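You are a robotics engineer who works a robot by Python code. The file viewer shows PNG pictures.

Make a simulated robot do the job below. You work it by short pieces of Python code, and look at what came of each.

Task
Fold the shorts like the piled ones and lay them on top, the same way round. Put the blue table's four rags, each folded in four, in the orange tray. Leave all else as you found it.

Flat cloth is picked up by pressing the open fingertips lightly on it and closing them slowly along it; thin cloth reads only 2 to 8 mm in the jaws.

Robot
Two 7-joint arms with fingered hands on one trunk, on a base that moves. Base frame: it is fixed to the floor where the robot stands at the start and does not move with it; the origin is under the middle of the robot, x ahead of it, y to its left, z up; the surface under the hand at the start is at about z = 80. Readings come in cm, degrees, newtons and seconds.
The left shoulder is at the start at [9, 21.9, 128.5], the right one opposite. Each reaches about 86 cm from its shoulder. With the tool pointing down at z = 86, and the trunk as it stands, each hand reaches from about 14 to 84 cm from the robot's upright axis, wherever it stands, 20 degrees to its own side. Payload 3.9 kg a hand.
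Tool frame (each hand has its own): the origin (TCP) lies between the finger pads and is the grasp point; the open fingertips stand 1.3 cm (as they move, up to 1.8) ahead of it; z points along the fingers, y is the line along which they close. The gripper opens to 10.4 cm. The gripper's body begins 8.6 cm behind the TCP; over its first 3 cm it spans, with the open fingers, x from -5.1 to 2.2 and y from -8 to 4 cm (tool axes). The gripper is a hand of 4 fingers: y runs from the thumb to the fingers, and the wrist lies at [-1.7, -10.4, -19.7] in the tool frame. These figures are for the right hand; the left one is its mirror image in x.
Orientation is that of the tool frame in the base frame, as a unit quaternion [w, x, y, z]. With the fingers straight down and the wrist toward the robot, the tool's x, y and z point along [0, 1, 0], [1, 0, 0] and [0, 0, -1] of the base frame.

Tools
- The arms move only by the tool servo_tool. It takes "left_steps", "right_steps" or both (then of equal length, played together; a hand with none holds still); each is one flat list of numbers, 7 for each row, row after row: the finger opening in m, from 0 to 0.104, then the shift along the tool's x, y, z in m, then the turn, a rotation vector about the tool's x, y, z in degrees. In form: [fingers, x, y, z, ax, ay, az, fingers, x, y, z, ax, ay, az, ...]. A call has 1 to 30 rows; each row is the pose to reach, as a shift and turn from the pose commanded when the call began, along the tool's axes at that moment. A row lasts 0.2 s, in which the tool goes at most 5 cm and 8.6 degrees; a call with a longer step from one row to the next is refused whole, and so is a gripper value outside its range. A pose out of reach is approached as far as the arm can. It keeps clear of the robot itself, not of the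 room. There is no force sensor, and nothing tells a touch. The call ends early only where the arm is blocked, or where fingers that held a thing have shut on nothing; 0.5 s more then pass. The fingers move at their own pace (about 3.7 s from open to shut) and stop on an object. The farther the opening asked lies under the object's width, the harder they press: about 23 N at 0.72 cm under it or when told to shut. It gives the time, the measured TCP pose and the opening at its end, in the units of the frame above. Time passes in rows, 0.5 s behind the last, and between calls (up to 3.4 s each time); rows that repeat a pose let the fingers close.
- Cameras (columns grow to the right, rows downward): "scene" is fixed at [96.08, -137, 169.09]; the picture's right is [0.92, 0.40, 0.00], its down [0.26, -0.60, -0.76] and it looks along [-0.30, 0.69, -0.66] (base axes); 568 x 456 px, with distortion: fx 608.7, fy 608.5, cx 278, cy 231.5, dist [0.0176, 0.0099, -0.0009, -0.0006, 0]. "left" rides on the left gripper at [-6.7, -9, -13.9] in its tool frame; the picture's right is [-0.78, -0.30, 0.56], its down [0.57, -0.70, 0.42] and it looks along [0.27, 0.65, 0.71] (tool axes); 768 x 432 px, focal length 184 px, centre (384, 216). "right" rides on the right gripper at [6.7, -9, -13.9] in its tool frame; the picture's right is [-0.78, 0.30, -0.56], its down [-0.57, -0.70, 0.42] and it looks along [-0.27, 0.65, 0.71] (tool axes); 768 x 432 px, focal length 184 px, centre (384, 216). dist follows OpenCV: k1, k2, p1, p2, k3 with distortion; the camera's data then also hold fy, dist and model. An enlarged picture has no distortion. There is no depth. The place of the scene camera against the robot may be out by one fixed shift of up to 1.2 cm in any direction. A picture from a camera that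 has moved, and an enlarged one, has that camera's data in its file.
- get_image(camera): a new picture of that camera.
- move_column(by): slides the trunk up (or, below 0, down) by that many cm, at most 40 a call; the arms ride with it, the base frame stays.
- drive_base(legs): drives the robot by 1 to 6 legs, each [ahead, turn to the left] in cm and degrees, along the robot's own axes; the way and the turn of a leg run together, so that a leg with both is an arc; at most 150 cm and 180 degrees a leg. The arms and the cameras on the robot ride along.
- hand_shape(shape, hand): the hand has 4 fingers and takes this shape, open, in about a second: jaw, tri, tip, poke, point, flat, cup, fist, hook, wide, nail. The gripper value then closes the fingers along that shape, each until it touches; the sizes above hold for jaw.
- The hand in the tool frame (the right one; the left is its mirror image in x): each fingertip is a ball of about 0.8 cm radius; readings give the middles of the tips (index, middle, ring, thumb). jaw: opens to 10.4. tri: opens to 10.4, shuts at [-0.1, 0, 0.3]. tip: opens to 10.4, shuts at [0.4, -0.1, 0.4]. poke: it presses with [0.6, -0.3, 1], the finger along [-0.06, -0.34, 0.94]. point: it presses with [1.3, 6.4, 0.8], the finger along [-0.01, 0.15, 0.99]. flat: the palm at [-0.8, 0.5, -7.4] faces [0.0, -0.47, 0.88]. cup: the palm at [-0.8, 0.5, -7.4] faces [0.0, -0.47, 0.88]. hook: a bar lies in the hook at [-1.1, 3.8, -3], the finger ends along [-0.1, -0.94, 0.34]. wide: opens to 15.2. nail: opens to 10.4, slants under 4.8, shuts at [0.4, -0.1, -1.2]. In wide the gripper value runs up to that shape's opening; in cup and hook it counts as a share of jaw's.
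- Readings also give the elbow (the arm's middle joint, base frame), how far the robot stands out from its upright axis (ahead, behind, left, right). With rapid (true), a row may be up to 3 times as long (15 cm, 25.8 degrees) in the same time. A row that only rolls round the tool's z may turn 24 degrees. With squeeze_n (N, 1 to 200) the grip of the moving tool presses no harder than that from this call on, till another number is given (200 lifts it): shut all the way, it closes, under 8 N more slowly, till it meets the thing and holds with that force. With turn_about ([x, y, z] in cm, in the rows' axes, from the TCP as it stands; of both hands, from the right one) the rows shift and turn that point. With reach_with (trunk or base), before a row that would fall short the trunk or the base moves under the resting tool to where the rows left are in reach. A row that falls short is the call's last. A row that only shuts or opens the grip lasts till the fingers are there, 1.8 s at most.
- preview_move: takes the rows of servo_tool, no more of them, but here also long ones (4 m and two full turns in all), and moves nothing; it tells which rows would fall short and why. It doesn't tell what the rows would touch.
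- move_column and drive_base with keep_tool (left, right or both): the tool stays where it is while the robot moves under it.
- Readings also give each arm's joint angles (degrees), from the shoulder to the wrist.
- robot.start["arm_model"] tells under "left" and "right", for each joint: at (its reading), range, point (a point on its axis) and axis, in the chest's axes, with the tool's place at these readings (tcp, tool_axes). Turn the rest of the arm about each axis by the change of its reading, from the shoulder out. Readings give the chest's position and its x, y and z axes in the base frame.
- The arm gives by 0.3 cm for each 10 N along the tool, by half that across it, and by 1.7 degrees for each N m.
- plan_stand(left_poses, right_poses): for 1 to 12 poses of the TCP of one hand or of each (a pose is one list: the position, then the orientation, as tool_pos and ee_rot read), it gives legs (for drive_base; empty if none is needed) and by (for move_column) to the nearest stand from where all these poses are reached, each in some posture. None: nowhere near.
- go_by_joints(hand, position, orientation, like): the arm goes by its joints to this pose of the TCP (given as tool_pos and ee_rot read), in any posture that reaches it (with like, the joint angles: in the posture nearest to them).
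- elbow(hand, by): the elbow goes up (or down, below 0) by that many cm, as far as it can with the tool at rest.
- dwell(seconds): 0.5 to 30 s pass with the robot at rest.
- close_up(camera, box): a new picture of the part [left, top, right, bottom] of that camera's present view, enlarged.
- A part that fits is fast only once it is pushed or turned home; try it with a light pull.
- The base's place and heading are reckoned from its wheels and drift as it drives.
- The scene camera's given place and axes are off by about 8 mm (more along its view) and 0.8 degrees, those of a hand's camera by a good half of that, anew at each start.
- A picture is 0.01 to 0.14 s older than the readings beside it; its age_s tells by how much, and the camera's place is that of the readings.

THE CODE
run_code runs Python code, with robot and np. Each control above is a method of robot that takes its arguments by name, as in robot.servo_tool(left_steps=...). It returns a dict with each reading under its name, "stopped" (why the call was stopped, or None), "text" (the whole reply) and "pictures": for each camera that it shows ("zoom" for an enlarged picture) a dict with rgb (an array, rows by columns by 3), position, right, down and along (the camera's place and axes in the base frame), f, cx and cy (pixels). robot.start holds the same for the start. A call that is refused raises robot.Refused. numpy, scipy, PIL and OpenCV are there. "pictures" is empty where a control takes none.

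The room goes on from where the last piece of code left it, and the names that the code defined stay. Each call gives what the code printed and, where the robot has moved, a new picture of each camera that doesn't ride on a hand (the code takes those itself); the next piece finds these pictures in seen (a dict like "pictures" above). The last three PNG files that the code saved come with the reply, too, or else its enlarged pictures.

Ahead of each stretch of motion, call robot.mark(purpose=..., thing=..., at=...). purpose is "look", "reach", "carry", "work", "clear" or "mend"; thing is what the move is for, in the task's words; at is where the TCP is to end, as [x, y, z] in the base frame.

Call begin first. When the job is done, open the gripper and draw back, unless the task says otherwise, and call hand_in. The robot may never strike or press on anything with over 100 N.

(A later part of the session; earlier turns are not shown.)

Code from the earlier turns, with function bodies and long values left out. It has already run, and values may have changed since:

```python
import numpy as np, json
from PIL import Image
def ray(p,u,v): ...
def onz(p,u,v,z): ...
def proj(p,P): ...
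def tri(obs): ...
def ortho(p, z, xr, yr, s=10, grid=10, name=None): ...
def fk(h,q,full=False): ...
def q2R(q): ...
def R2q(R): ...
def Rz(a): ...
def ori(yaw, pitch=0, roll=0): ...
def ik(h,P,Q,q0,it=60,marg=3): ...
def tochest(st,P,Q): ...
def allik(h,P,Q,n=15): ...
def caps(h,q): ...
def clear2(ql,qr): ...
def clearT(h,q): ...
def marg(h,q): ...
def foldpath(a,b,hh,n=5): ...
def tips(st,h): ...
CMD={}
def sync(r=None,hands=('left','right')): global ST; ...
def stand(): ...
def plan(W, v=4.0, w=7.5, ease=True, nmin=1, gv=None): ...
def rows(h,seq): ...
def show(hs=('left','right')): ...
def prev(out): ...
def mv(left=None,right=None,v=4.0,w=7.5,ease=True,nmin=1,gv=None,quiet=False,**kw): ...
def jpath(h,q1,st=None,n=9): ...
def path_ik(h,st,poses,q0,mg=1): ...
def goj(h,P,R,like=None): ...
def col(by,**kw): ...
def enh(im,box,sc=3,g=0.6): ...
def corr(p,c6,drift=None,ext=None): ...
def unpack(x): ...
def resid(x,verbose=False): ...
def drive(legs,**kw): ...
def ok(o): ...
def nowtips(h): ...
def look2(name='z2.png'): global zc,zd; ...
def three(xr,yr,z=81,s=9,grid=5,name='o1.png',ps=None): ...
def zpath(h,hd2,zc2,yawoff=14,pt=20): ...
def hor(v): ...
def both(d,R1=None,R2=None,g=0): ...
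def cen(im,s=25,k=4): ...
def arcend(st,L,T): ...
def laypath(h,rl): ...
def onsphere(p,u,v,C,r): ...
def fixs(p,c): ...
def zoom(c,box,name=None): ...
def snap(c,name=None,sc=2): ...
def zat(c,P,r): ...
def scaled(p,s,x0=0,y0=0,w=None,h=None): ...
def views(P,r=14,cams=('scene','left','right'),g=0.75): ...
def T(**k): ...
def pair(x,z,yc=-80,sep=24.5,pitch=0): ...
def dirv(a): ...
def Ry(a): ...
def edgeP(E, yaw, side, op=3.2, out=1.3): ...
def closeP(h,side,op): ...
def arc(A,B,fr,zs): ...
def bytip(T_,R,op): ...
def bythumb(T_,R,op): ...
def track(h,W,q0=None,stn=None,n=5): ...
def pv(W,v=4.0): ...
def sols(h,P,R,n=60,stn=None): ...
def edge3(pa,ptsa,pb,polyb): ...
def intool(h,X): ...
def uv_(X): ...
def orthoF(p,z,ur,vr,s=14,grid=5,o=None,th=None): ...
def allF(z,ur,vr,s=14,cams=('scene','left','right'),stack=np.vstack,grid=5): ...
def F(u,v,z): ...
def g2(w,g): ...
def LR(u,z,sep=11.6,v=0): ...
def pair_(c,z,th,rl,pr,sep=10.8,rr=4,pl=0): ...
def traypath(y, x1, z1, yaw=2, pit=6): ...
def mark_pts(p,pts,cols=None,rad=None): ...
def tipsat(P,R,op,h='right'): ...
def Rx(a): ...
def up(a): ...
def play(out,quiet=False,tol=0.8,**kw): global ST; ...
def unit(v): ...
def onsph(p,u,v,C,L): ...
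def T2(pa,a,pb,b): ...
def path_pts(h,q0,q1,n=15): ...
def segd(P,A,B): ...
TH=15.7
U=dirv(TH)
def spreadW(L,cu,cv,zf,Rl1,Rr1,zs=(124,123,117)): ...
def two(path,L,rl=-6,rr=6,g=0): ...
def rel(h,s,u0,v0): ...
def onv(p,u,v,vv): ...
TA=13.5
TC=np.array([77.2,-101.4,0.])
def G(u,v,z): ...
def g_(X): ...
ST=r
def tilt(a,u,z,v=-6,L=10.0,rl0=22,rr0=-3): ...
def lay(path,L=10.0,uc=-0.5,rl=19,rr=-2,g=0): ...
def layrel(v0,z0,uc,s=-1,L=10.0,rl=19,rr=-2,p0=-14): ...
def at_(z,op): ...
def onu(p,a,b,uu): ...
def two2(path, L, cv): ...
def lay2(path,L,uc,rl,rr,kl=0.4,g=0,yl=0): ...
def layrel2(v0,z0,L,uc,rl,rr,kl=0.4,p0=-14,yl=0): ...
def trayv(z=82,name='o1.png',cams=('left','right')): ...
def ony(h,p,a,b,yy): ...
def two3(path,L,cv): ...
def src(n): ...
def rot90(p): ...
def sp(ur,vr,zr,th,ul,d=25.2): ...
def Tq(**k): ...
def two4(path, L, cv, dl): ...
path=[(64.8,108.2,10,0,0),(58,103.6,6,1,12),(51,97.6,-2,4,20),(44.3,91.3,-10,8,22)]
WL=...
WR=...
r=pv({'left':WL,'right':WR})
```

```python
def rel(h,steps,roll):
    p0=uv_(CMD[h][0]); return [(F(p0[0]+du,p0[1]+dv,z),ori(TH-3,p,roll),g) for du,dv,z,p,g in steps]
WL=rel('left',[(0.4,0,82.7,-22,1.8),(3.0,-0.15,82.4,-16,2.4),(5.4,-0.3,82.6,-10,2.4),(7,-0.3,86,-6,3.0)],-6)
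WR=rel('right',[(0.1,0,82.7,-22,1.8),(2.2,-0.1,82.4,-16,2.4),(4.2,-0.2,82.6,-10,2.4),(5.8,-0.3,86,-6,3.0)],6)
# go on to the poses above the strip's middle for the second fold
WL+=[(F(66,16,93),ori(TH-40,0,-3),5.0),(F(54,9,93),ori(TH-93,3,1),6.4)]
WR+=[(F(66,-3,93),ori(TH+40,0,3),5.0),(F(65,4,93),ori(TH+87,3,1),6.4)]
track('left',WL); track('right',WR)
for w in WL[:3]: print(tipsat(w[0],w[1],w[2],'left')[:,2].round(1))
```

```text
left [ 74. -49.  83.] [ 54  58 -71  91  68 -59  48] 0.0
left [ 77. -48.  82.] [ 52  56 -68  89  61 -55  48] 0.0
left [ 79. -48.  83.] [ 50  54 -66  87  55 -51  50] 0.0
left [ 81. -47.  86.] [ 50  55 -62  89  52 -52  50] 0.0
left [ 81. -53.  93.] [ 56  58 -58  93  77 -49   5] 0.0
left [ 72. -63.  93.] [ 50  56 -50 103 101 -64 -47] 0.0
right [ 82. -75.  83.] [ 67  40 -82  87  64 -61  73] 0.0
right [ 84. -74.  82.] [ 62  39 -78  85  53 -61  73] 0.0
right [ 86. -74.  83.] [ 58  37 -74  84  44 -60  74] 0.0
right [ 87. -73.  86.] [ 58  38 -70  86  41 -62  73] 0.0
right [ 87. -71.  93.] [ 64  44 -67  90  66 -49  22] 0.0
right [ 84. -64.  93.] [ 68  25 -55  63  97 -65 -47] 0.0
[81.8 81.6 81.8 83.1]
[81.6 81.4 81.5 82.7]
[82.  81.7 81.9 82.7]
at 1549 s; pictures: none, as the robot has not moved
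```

```python
WL=rel('left',[(0.4,0,82.8,-22,1.8),(3.0,-0.15,82.65,-16,2.4),(5.4,-0.3,82.7,-10,2.4),(6.5,-0.3,86,-6,3.0)],-6)
WR=rel('right',[(0.1,0,82.8,-22,1.8),(2.2,-0.1,82.65,-16,2.4),(4.2,-0.2,82.7,-10,2.4),(5.3,-0.3,86,-6,3.0)],6)
WL2=[(F(59,18,93),ori(TH-45,0,-3),5.0),(F(51.5,10,93),ori(TH-93,3,1),6.4)]
WR2=[(F(65,-2,93),ori(TH+42,0,3),5.0),(F(63,5.5,93),ori(TH+87,3,1),6.4)]
r=pv({'left':WL+WL2,'right':WR+WR2})
if 'every row is in reach' in r['text']:
    robot.mark(purpose='clear',thing='green rag',at=[float(x) for x in WR[-1][0]])
    mv(left=WL,right=WR,v=[1,1.2,1.2,2],gv=0.5,quiet=True)
    robot.mark(purpose='reach',thing='green rag',at=[float(x) for x in WR2[-1][0]])
    mv(left=WL2,right=WR2,v=3.5)
    allF(80.6,(42,70),(-12,30),s=16)
```

```text
every row is in reach
left fingertips at the last pose, as now bent (base frame): [[68.7, -63.1, 92.4], [70.4, -62.6, 92.4], [72.1, -61.8, 92.9], [69.1, -61.9, 92.5]]
right fingertips at the last pose, as now bent (base frame): [[80.3, -63.4, 92.5], [82.1, -63.2, 92.5], [83.9, -63.0, 92.9], [81.2, -64.0, 92.6]]
left [69.26, -62.35, 92.86] err [ 0.19 -0.01 -0.14] rot 0.1 gap 6.28 q [57, 65, -62, 109, 109, -54, -49] tipz [92.7  92.64 93.12 92.31]
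right [81.17, -63.74, 92.89] err [-0.19 -0.18 -0.11] rot 0.4 gap 6.24 q [77, 31, -74, 69, 113, -53, -46] tipz [92.62 92.72 93.06 92.37]
at 1556 s; pictures: scene, o1.png
```

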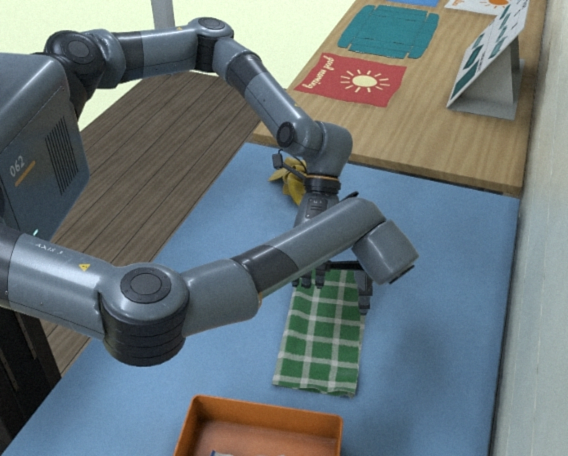

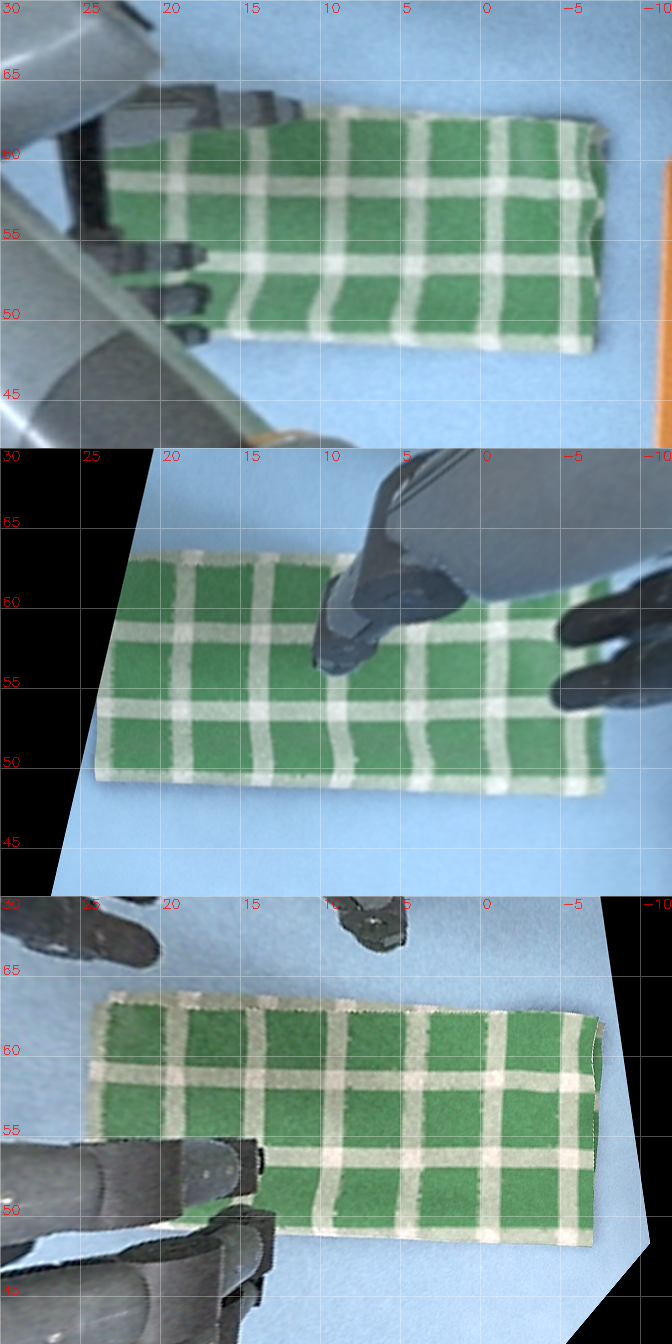

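```python
rot=-2.2
RL=ori(TH-90+rot,3,1); RR=ori(TH+90+rot,3,1)
PL=F(50.4,8.35,81.2); PR=F(60.9,8.55,81.45)
WL=[(PL+up(3),RL,6.4),(PL,RL,6.4)]; WR=[(PR+up(3),RR,6.4),(PR,RR,6.4)]
for h,w in (('left',WL[-1]),('right',WR[-1])): print([uv_(t).tolist() for t in tipsat(w[0],w[1],6.4,h)])
r=pv({'left':WL,'right':WR})
if 'every row is in reach' in r['text']:
    robot.mark(purpose='reach',thing='green rag',at=[float(x) for x in PR])
    mv(left=WL,right=WR,v=[3,1.0])
    look2()
```

```text
[[49.2, 4.4, 81.0], [51.4, 4.3, 81.0], [53.6, 4.2, 81.5], [50.6, 12.3, 80.7]]
[[60.0, 12.6, 81.3], [62.1, 12.5, 81.2], [64.4, 12.4, 81.6], [60.7, 4.6, 80.9]]
every row is in reach
left fingertips at the last pose, as now bent (base frame): [[68.6, -68.2, 80.8], [70.6, -67.7, 80.9], [72.7, -67.3, 81.3], [67.7, -60.3, 80.6]]
right fingertips at the last pose, as now bent (base frame): [[76.3, -57.8, 81.2], [78.3, -57.2, 81.2], [80.5, -56.8, 81.5], [79.2, -65.2, 80.9]]
left [68.63, -64.24, 81.51] err [ 0.17 -0.02  0.31] rot 0.5 gap 6.32 q [51, 56, -70, 102, 100, -46, -52] tipz [81.32 81.26 81.74 81.02]
right [78.2, -61.35, 81.71] err [-0.31 -0.16  0.26] rot 0.5 gap 6.24 q [70, 20, -77, 59, 109, -46, -52] tipz [81.43 81.54 81.88 81.2 ]
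at 1558 s; pictures: scene, z2.png
```

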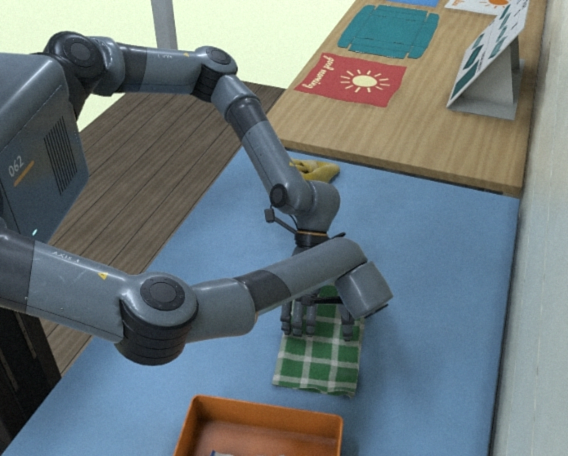

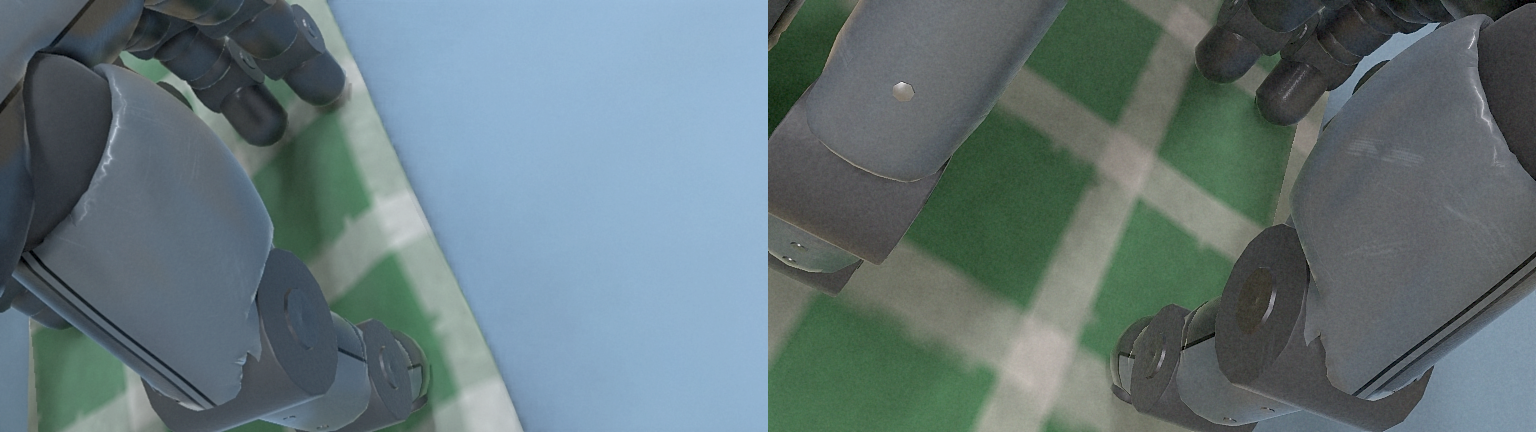

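```python
robot.mark(purpose='work',thing='green rag',at=[float(x) for x in PR])
mv(left=[(None,None,0)],right=[(None,None,0)],gv=0.35,ease=False)
allF(80.6,(42,70),(-12,30),s=16); look2()
```

```text
left [68.67, -64.16, 81.29] err [0.21 0.06 0.09] rot 0.2 gap 1.24 q [51, 56, -70, 102, 100, -45, -53] tipz [81.07 81.12 81.43 81.45]
right [78.16, -61.34, 81.62] err [-0.35 -0.15  0.17] rot 0.4 gap 1.0 q [69, 20, -77, 59, 110, -46, -52] tipz [81.34 81.44 81.5  81.61]
at 1566 s; pictures: scene, o1.png, z2.png
```

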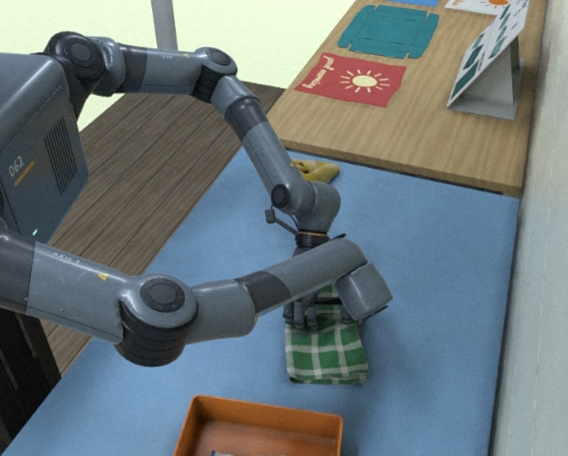

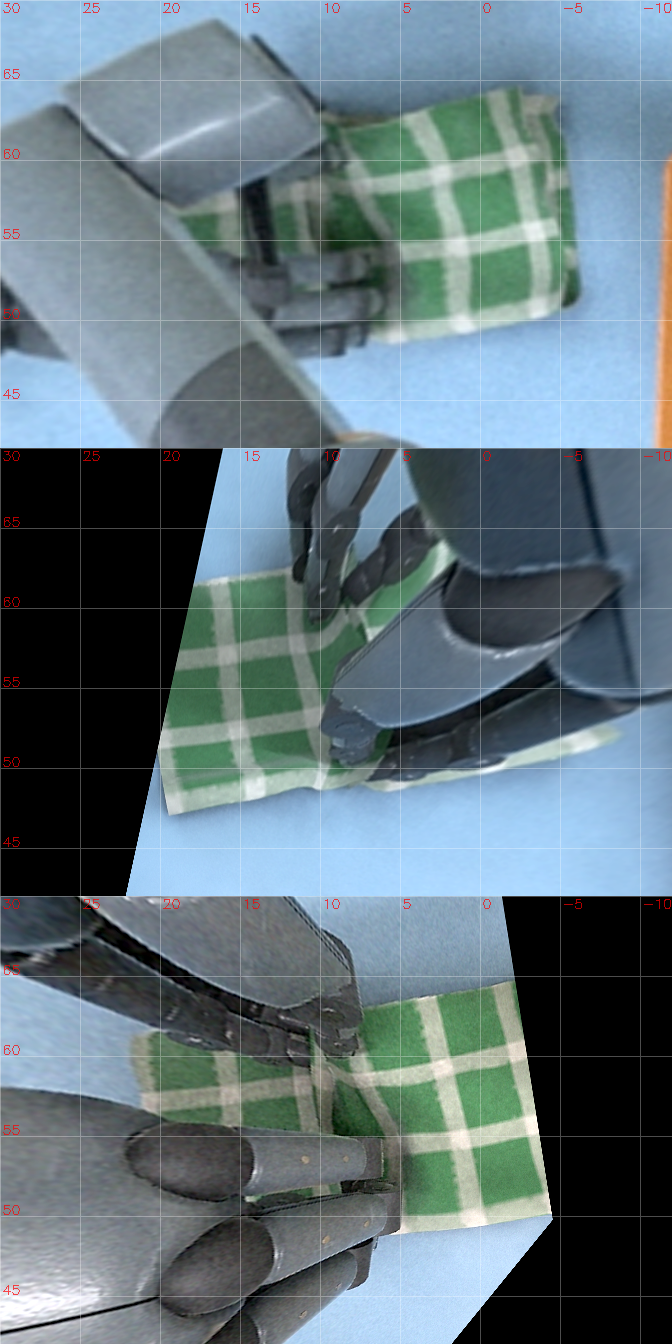

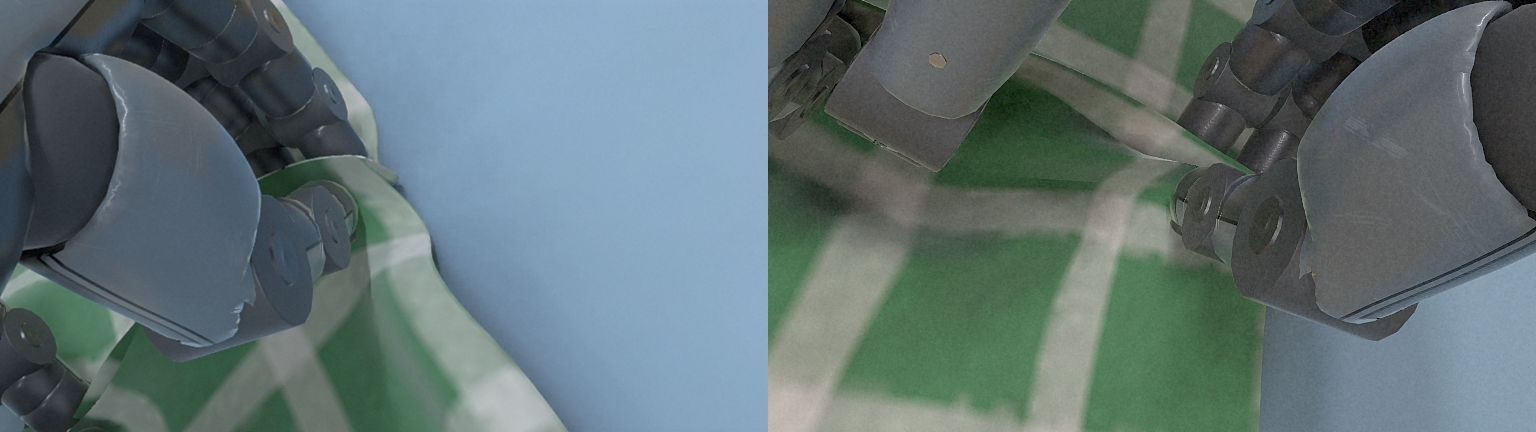

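```python
for h in ('left','right'): print(h,[uv_(t).tolist() for t in tips(ST,h)])
ims=[]
for c in ('scene','left','right'):
    z=zat(c,F(56,8,81),17); ims.append(orthoF(z,80.7,(45,67),(-8,24),s=30,grid=2))
Image.fromarray(ims[0]).save('vs.png');Image.fromarray(ims[1]).save('vl.png');Image.fromarray(ims[2]).save('vr.png')
```

```text
left [[49.9, 7.0, 81.1], [51.6, 6.9, 81.1], [53.6, 7.3, 81.4], [50.6, 8.5, 81.5]]
right [[59.7, 9.8, 81.3], [61.6, 9.8, 81.4], [63.6, 9.3, 81.5], [60.4, 8.1, 81.6]]
at 1566 s; pictures: vs.png, vl.png, vr.png
```

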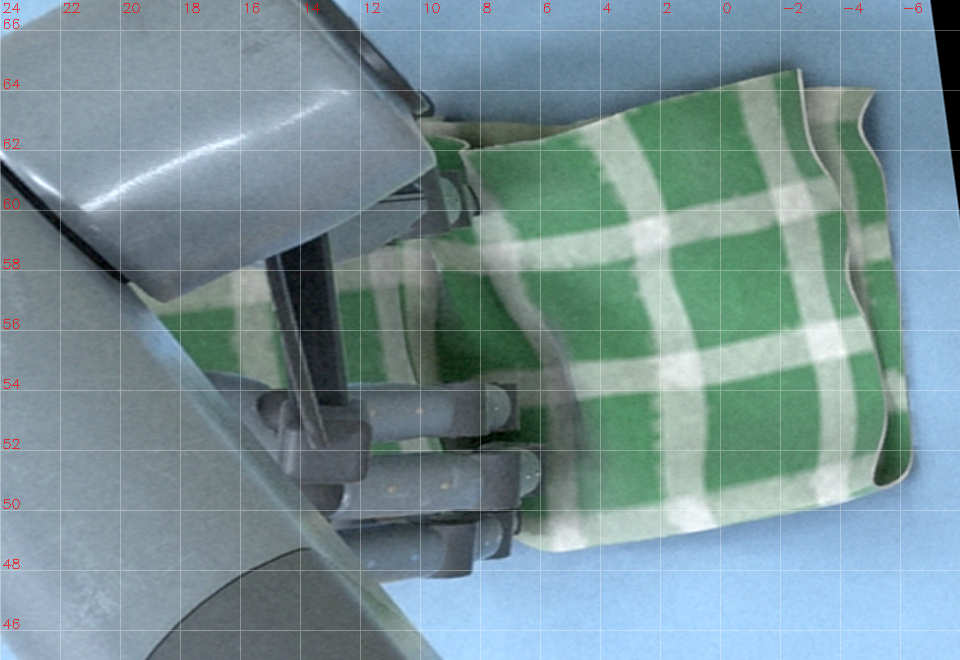

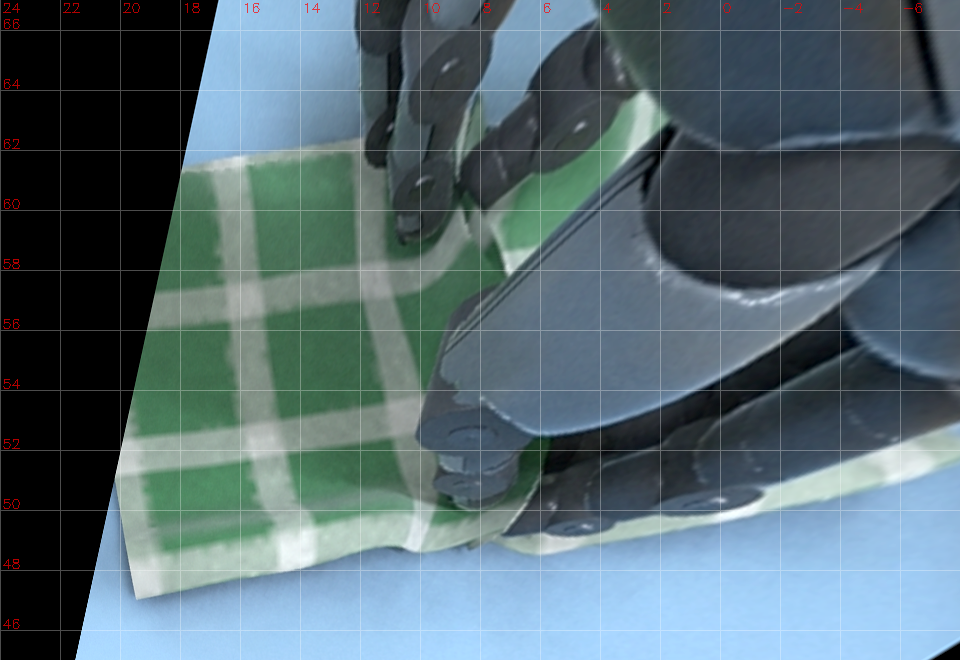

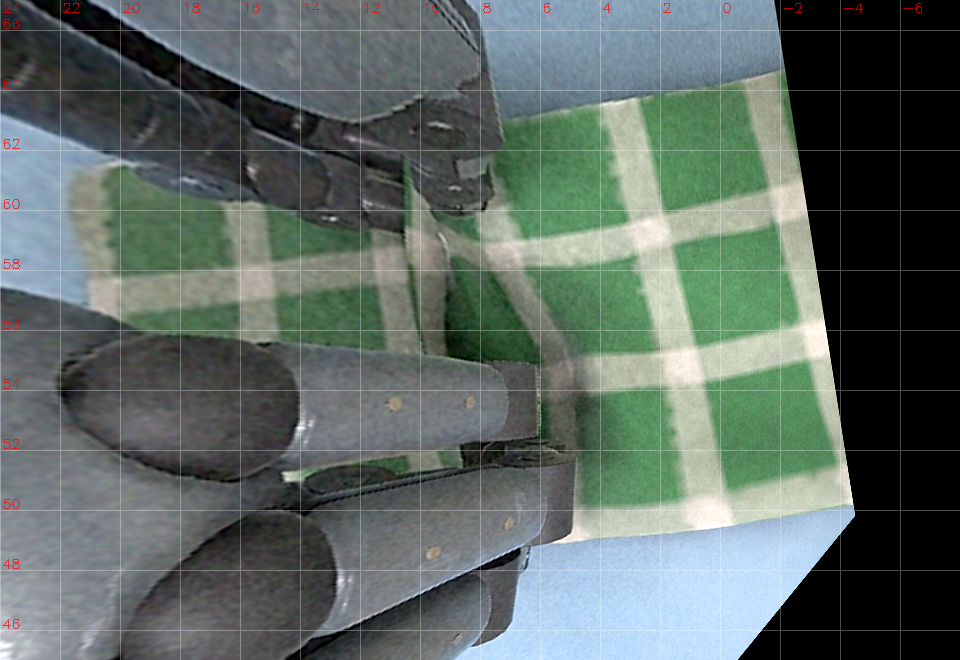

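```python
L=10.5
def lay3(path,L,uc,rl,rr,kl=0.0,g=0,dv=0.55,yl=0):
    WL=[(G(uc-L/2,v+dv,z),ori(TA-90+yl,p*kl,rl),g) for v,z,p in path]; WR=[(G(uc+L/2,v-dv,z),ori(TA+90,-p,rr),g) for v,z,p in path]
    return WL,WR
print(g_(PL),g_(PR))
a,b=lay3([(23,98,0)],L,-0.5,7,-5)
WL=[(PL+up(4),ori(TH-90+rot,2,2),0),(PL+up(11)+0.3*U,ori(TH-90+rot,1,4),0)]+a
WR=[(PR+up(3.8),ori(TH+90+rot,2,0),0),(PR+up(10.8)+0.3*U,ori(TH+90+rot,1,-2),0)]+b
print(uv_(a[0][0]),uv_(b[0][0]))
track('left',WL); track('right',WR)
r=pv({'left':WL,'right':WR})
```

```text
[ 0.2 38.2 81.2] [10.7 38.8 81.4]
[43.9 -6.1 98. ] [54.4 -7.6 98. ]
left [ 68. -64.  85.] [ 46  57 -60 108  94 -52 -47] 0.0
left [ 69. -64.  92.] [ 47  60 -52 114  94 -59 -41] 0.0
left [ 66. -80.  98.] [ 57  46 -60 125  73 -61  -9] 0.0
right [ 79. -61.  85.] [ 64  21 -64  65  92 -55 -44] 0.0
right [ 79. -61.  92.] [ 66  25 -58  74  87 -61 -37] 0.0
right [ 77. -78.  98.] [ 52  58 -48 111  93 -64 -34] 0.0
every row is in reach
left fingertips at the last pose, as now bent (base frame): [[65.9, -81.3, 97.4], [67.7, -80.9, 97.6], [69.4, -80.1, 98.2], [66.2, -79.7, 98.0]]
right fingertips at the last pose, as now bent (base frame): [[75.4, -77.6, 97.6], [77.2, -77.1, 97.7], [79.1, -77.1, 98.1], [76.4, -79.2, 97.9]]
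at 1566 s; pictures: scene
```

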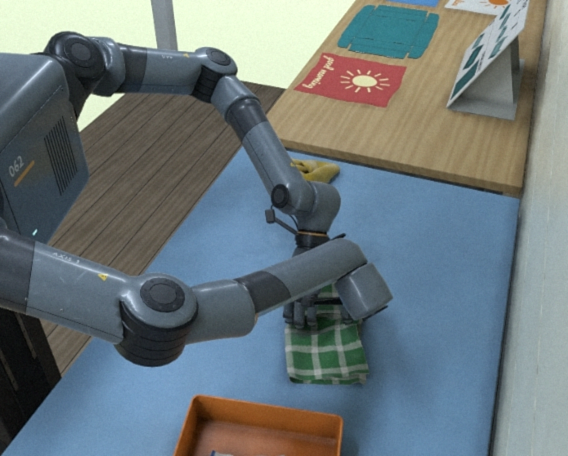

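```python
WL=[(PL+up(4),ori(TH-90+rot,2,2),0),(PL+up(14)-0.8*U,ori(TH-90+rot,1,4),0)]+a
WR=[(PR+up(3.8),ori(TH+90+rot,2,0),0),(PR+up(13.8)-0.8*U,ori(TH+90+rot,1,-2),0)]+b
robot.mark(purpose='carry',thing='green rag',at=[float(x) for x in WR[-1][0]])
mv(left=WL,right=WR,v=[1.5,2.5,2.5])
```

```text
left [66.39, -79.9, 97.8] err [ 0.28 -0.06 -0.2 ] rot 0.4 gap 0.44 q [68, 51, -70, 126, 76, -52, -6] tipz [97.16 97.48 98.16 97.78]
right [76.29, -78.72, 97.95] err [-0.29 -0.26 -0.05] rot 0.6 gap 0.68 q [76, 68, -76, 112, 110, -47, -39] tipz [97.41 97.59 98.13 97.78]
at 1570 s; pictures: scene
```

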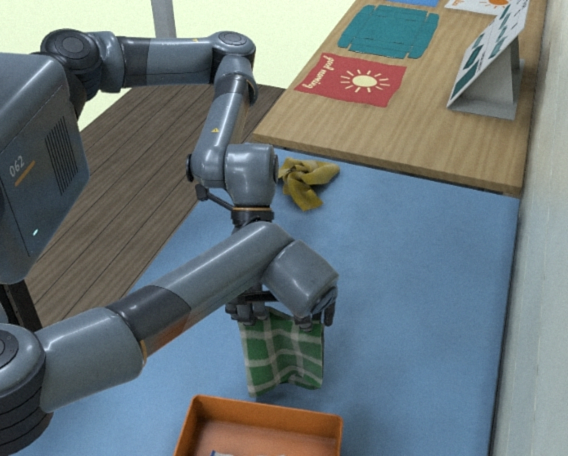

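```python
views(G(-0.5,23,90),r=12)
```

```text
at 1571 s; pictures: vs.png, vl.png, vr.png
```

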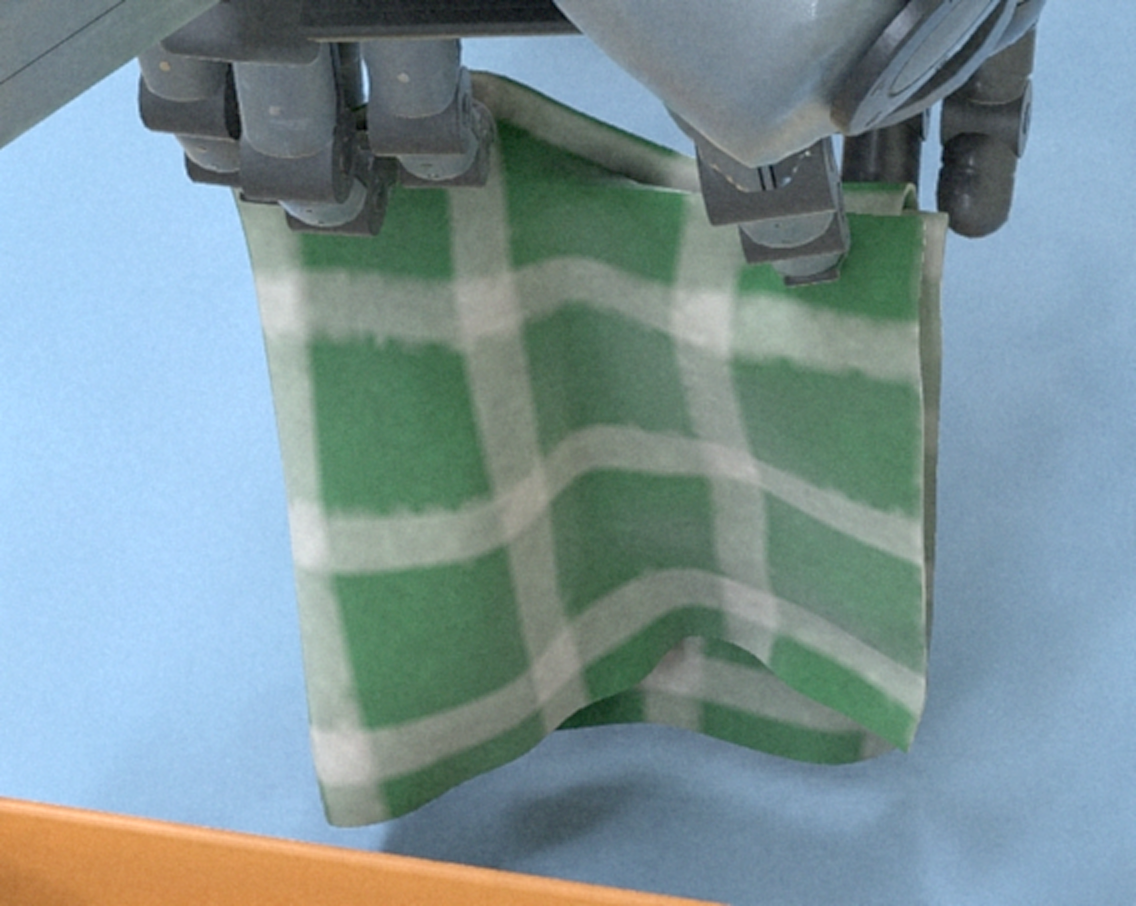

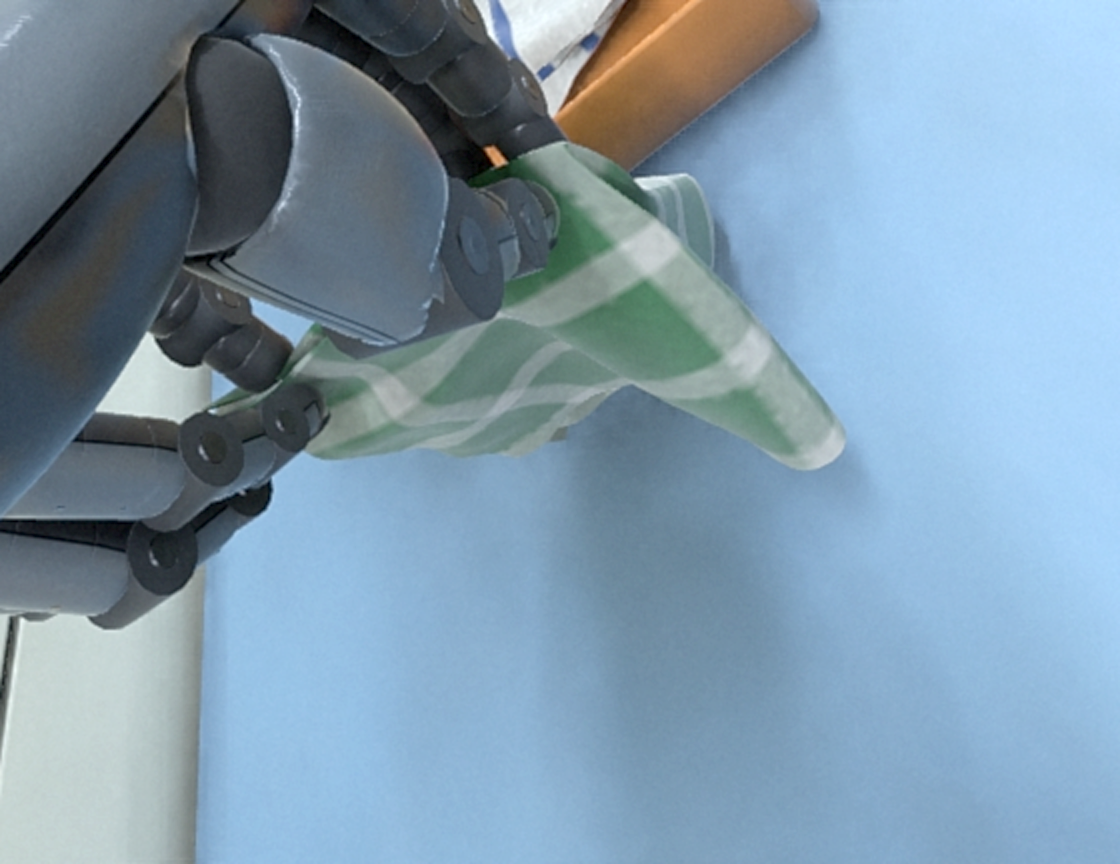

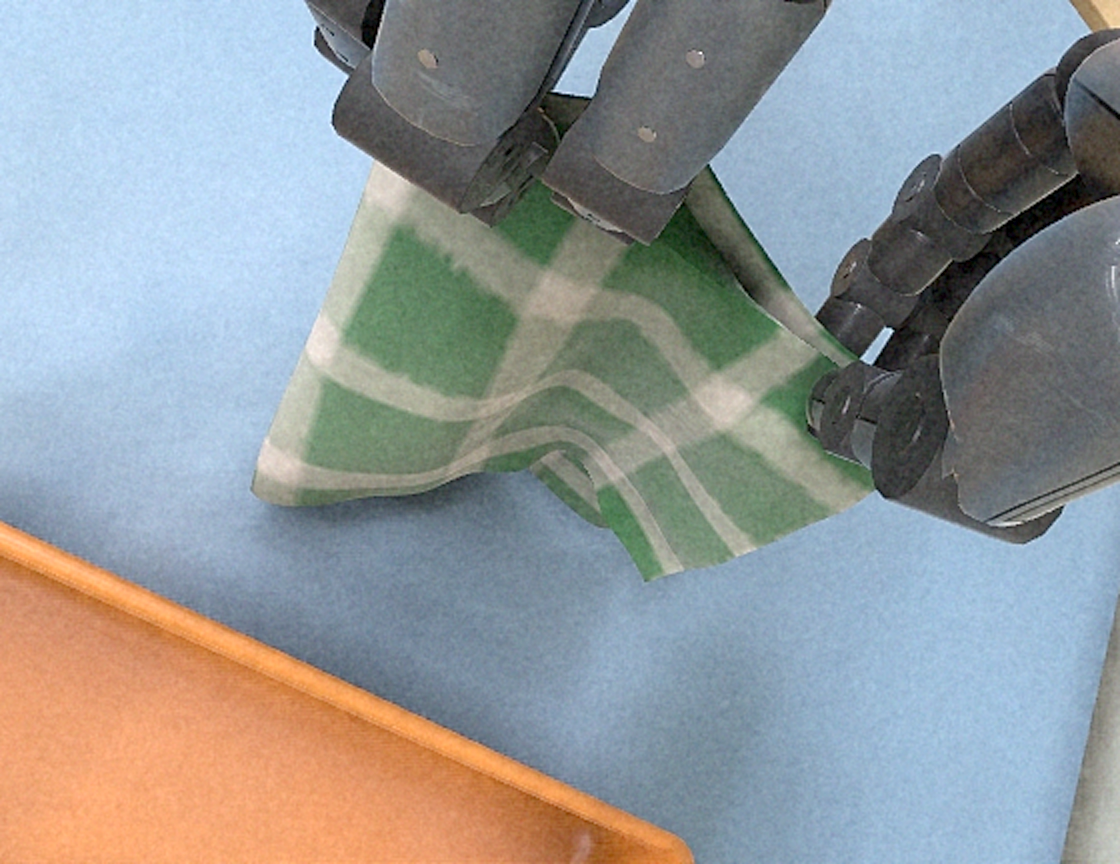

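```python
L=10.6
path=[(19,96.4,-1),(15,95.6,-3),(10.5,94.5,-6),(6,92.2,-9),(2,89.6,-11),(-1.5,87.4,-12),(-4.2,86.0,-14)]
WL,WR=lay3(path,L,-0.5,7,-5,dv=0.4)
track('left',WL); track('right',WR)
r=pv({'left':WL,'right':WR})
if 'every row is in reach' in r['text']:
    robot.mark(purpose='carry',thing='green rag',at=[float(x) for x in WR[-1][0]])
    mv(left=WL,right=WR,v=[2,2,2,1.8,1.6,1.4,1.0])
    views(G(-0.5,3,85),r=13,cams=('left','right'))
```

```text
left [ 67. -84.  96.] [ 66  42 -70 121  70 -54  -3] 0.0
left [ 68. -88.  96.] [ 66  34 -71 115  66 -55  -1] 0.0
left [ 69. -92.  94.] [ 67  25 -73 108  63 -55   1] 0.0
left [ 70. -97.  92.] [ 68  16 -75  99  61 -53   1] 0.0
left [  71. -100.   90.] [ 69   8 -78  88  60 -50   1] 0.0
left [  72. -104.   87.] [ 71   1 -81  78  62 -46   0] 0.0
left [  72. -106.   86.] [ 74  -6 -83  69  65 -42  -2] 0.0
right [ 78. -82.  96.] [ 60  69 -61 111 105 -53 -43] 0.0
right [ 78. -86.  96.] [ 48  70 -48 110 106 -58 -49] 0.0
right [ 80. -90.  94.] [ 36  69 -35 106 108 -64 -58] 0.0
right [ 81. -95.  92.] [ 26  65 -24 101 108 -70 -67] 0.0
right [ 81. -99.  90.] [ 21  61 -18  94 108 -75 -75] 0.0
right [  82. -102.   87.] [ 19  58 -15  87 108 -79 -81] 0.0
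right [  83. -105.   86.] [ 20  57 -13  79 109 -83 -87] 0.0
every row is in reach
left fingertips at the last pose, as now bent (base frame): [[72.2, -107.8, 85.1], [74.1, -107.4, 85.3], [75.7, -106.3, 86.1], [72.7, -106.2, 85.7]]
right fingertips at the last pose, as now bent (base frame): [[81.9, -103.8, 85.8], [83.8, -103.4, 85.9], [85.7, -103.7, 86.2], [83.0, -105.4, 85.7]]
left [72.91, -106.27, 85.69] err [ 0.46  0.18 -0.31] rot 0.7 gap 0.44 q [80, -6, -89, 68, 71, -38, 1] tipz [85.04 85.37 86.06 85.67]
right [82.75, -104.97, 85.85] err [-0.19 -0.22 -0.15] rot 0.9 gap 0.6 q [46, 76, -63, 76, 145, -66, -102] tipz [85.69 85.77 86.15 85.57]
at 1576 s; pictures: scene, vl.png, vr.png
```

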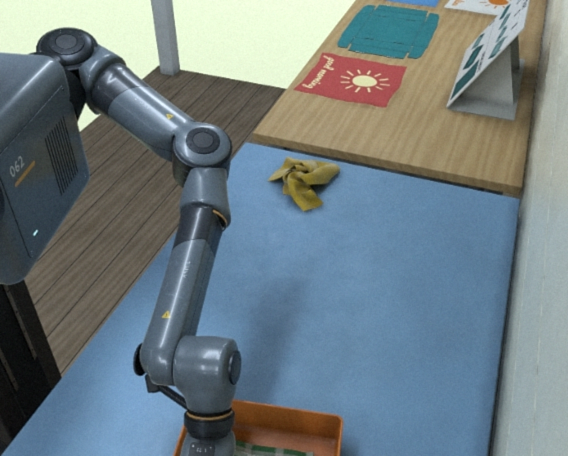

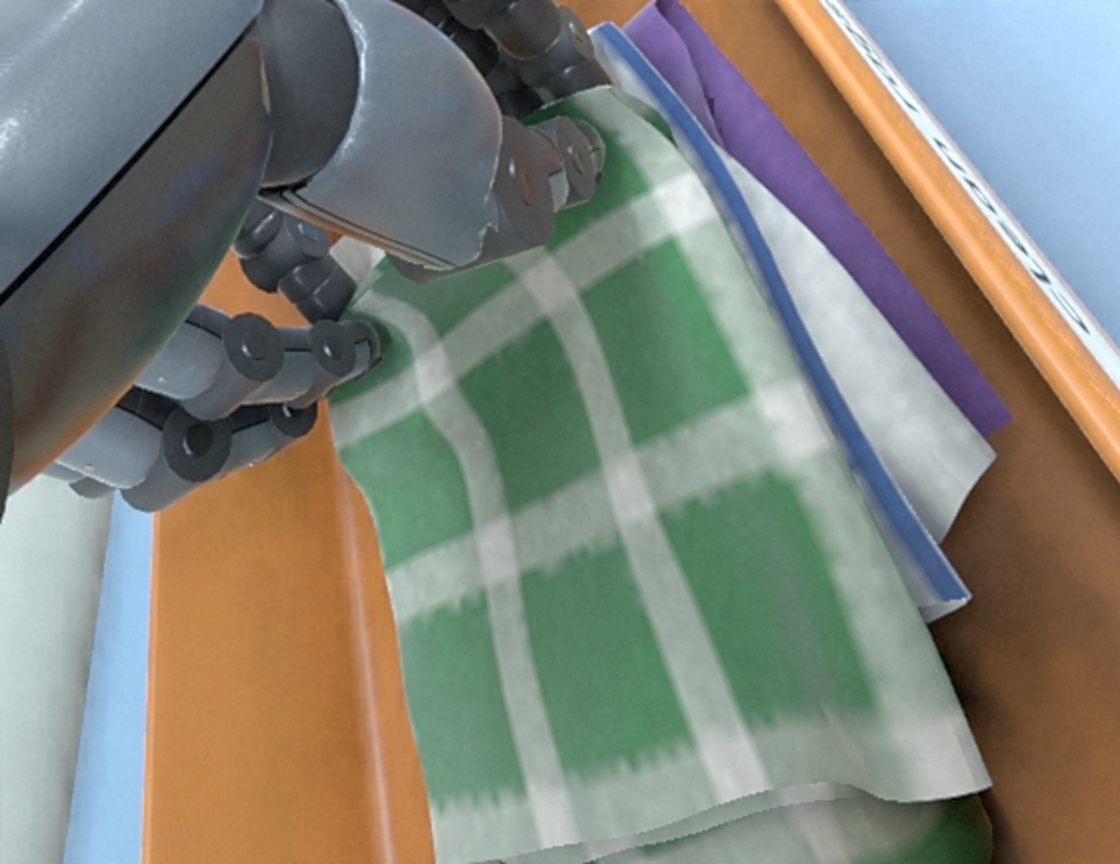

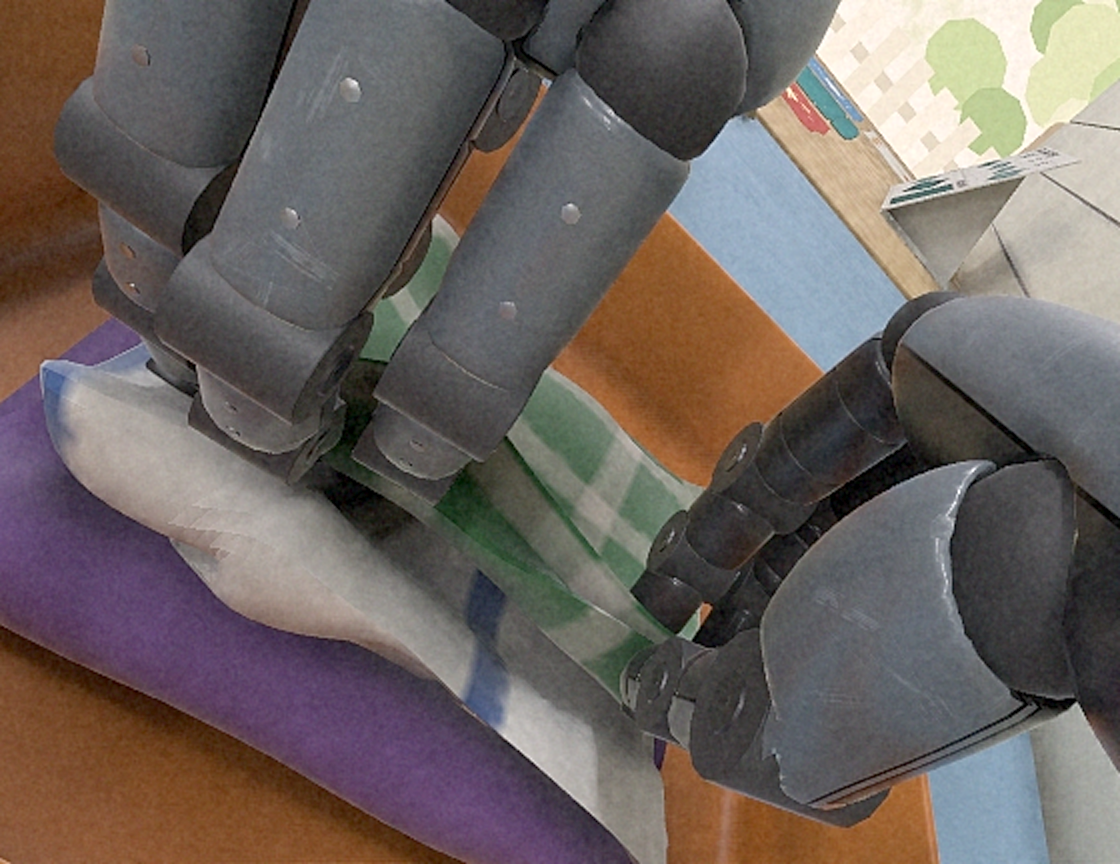

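```python
z=zat('left',G(0,8,84),10); Image.fromarray((255*(z['rgb']/255.)**0.75).astype(np.uint8)).save('vl.png')
Image.fromarray(orthoF(zat('left',G(0,4,84),16),84.5,(-13,13),(-10,16),s=28,grid=5,o=TC,th=TA)).save('o1.png')
z=zoom('scene',[170,385,360,456]); Image.fromarray(z['rgb']).save('vs.png')
```

```text
at 1576 s; pictures: vl.png, o1.png, vs.png
```

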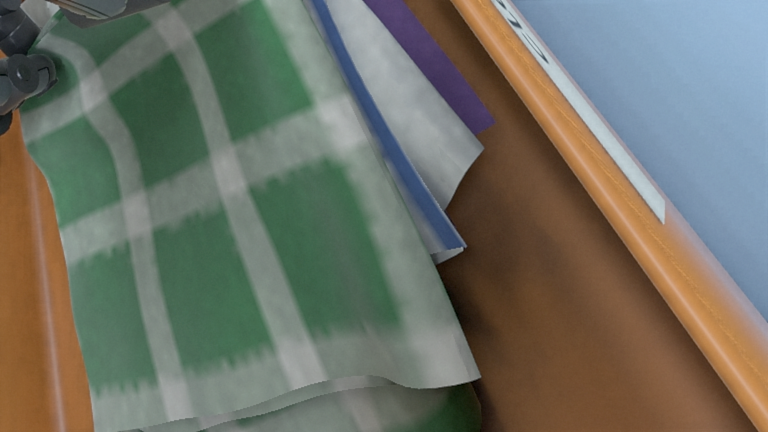

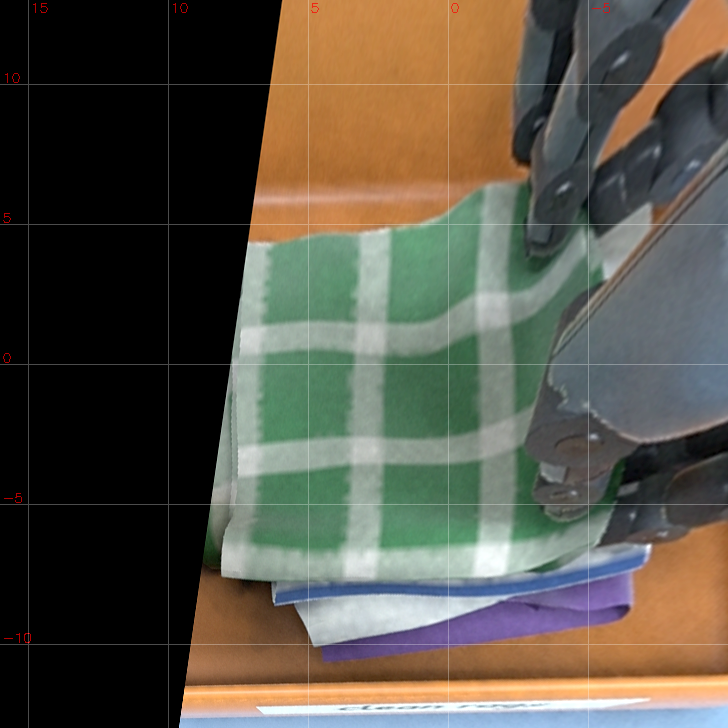

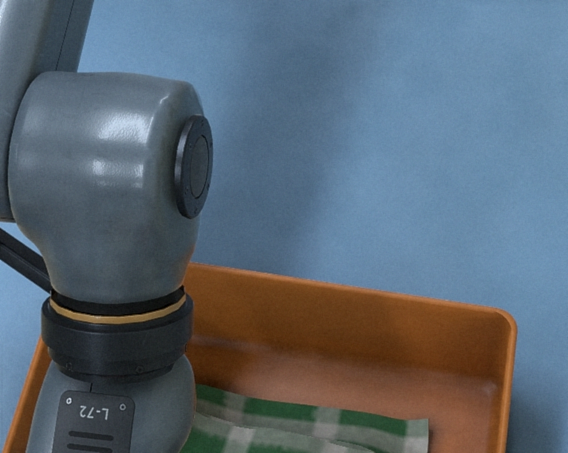

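```python
WL=[];WR=[]
for dv,dz,p,pl_,g in [(0.2,0.1,-14,1,1.9),(2.0,0.1,-8,4,2.6),(3.6,0.6,0,7,2.6)]:
    WL.append((G(-0.5-L/2,-4.2-dv+0.4,86.0+dz+0.45),ori(TA-90,pl_,7),g))
    WR.append((G(-0.5+L/2,-4.2-dv-0.4,86.0+dz),ori(TA+90,-p,-5),g))
WL+=[(G(-6,-6.5,91),ori(TA-90,6,6),3.0),(G(-6,5,100),ori(TA-85,3,3),3.2)]
WR+=[(G(5.3,-8.2,91),ori(TA+88,0,-3),3.0),(G(6,-7,101),ori(TA+70,0,5),3.0)]
track('left',WL); track('right',WR)
r=pv({'left':WL,'right':WR})
if 'every row is in reach' in r['text']:
    robot.mark(purpose='clear',thing='green rag',at=[float(x) for x in WR[-1][0]])
    mv(left=WL,right=WR,v=[1,1.2,1.2,2,3.5],gv=0.5)
    trayv(85); views(G(0,1,84.5),r=13,cams=('left','right'))
```

```text
left [  72. -107.   87.] [ 76  -5 -85  70  67 -40   0] 0.0
left [  73. -108.   87.] [ 75  -7 -84  67  67 -37  -1] 0.0
left [  73. -110.   87.] [ 76  -9 -84  64  67 -33  -2] 0.0
left [  73. -109.   91.] [ 80  -5 -82  71  70 -38   1] 0.0
left [ 70. -98. 100.] [ 80  20 -74 102  71 -51  12] 0.0
right [  83. -105.   86.] [ 23  64 -22  79 118 -78 -90] 0.0
right [  83. -107.   86.] [ 21  61 -17  81 108 -80 -86] 0.0
right [  84. -108.   87.] [ 22  65 -20  85 103 -79 -82] 0.0
right [  84. -108.   91.] [ 25  69 -21  87 107 -81 -77] 0.0
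right [  85. -107.  101.] [ 31  76 -18  91 112 -82 -50] 0.0
every row is in reach
left fingertips at the last pose, as now bent (base frame): [[70.1, -99.5, 99.3], [71.9, -98.8, 99.4], [73.4, -97.6, 99.9], [70.4, -97.7, 99.7]]
right fingertips at the last pose, as now bent (base frame): [[84.0, -105.6, 100.6], [85.9, -105.9, 100.4], [87.7, -106.7, 100.6], [84.5, -107.4, 100.8]]
left [70.37, -97.98, 99.74] err [ 0.17 -0.04 -0.26] rot 0.2 gap 2.96 q [94, 23, -86, 102, 79, -38, 16] tipz [ 99.36  99.57 100.03  99.3 ]
right [84.73, -106.98, 100.9] err [ 0.06 -0.17 -0.1 ] rot 0.5 gap 2.88 q [65, 90, -68, 90, 134, -68, -61] tipz [100.59 100.44 100.52 100.58]
at 1579 s; pictures: scene, o1.png, vl.png, vr.png
```

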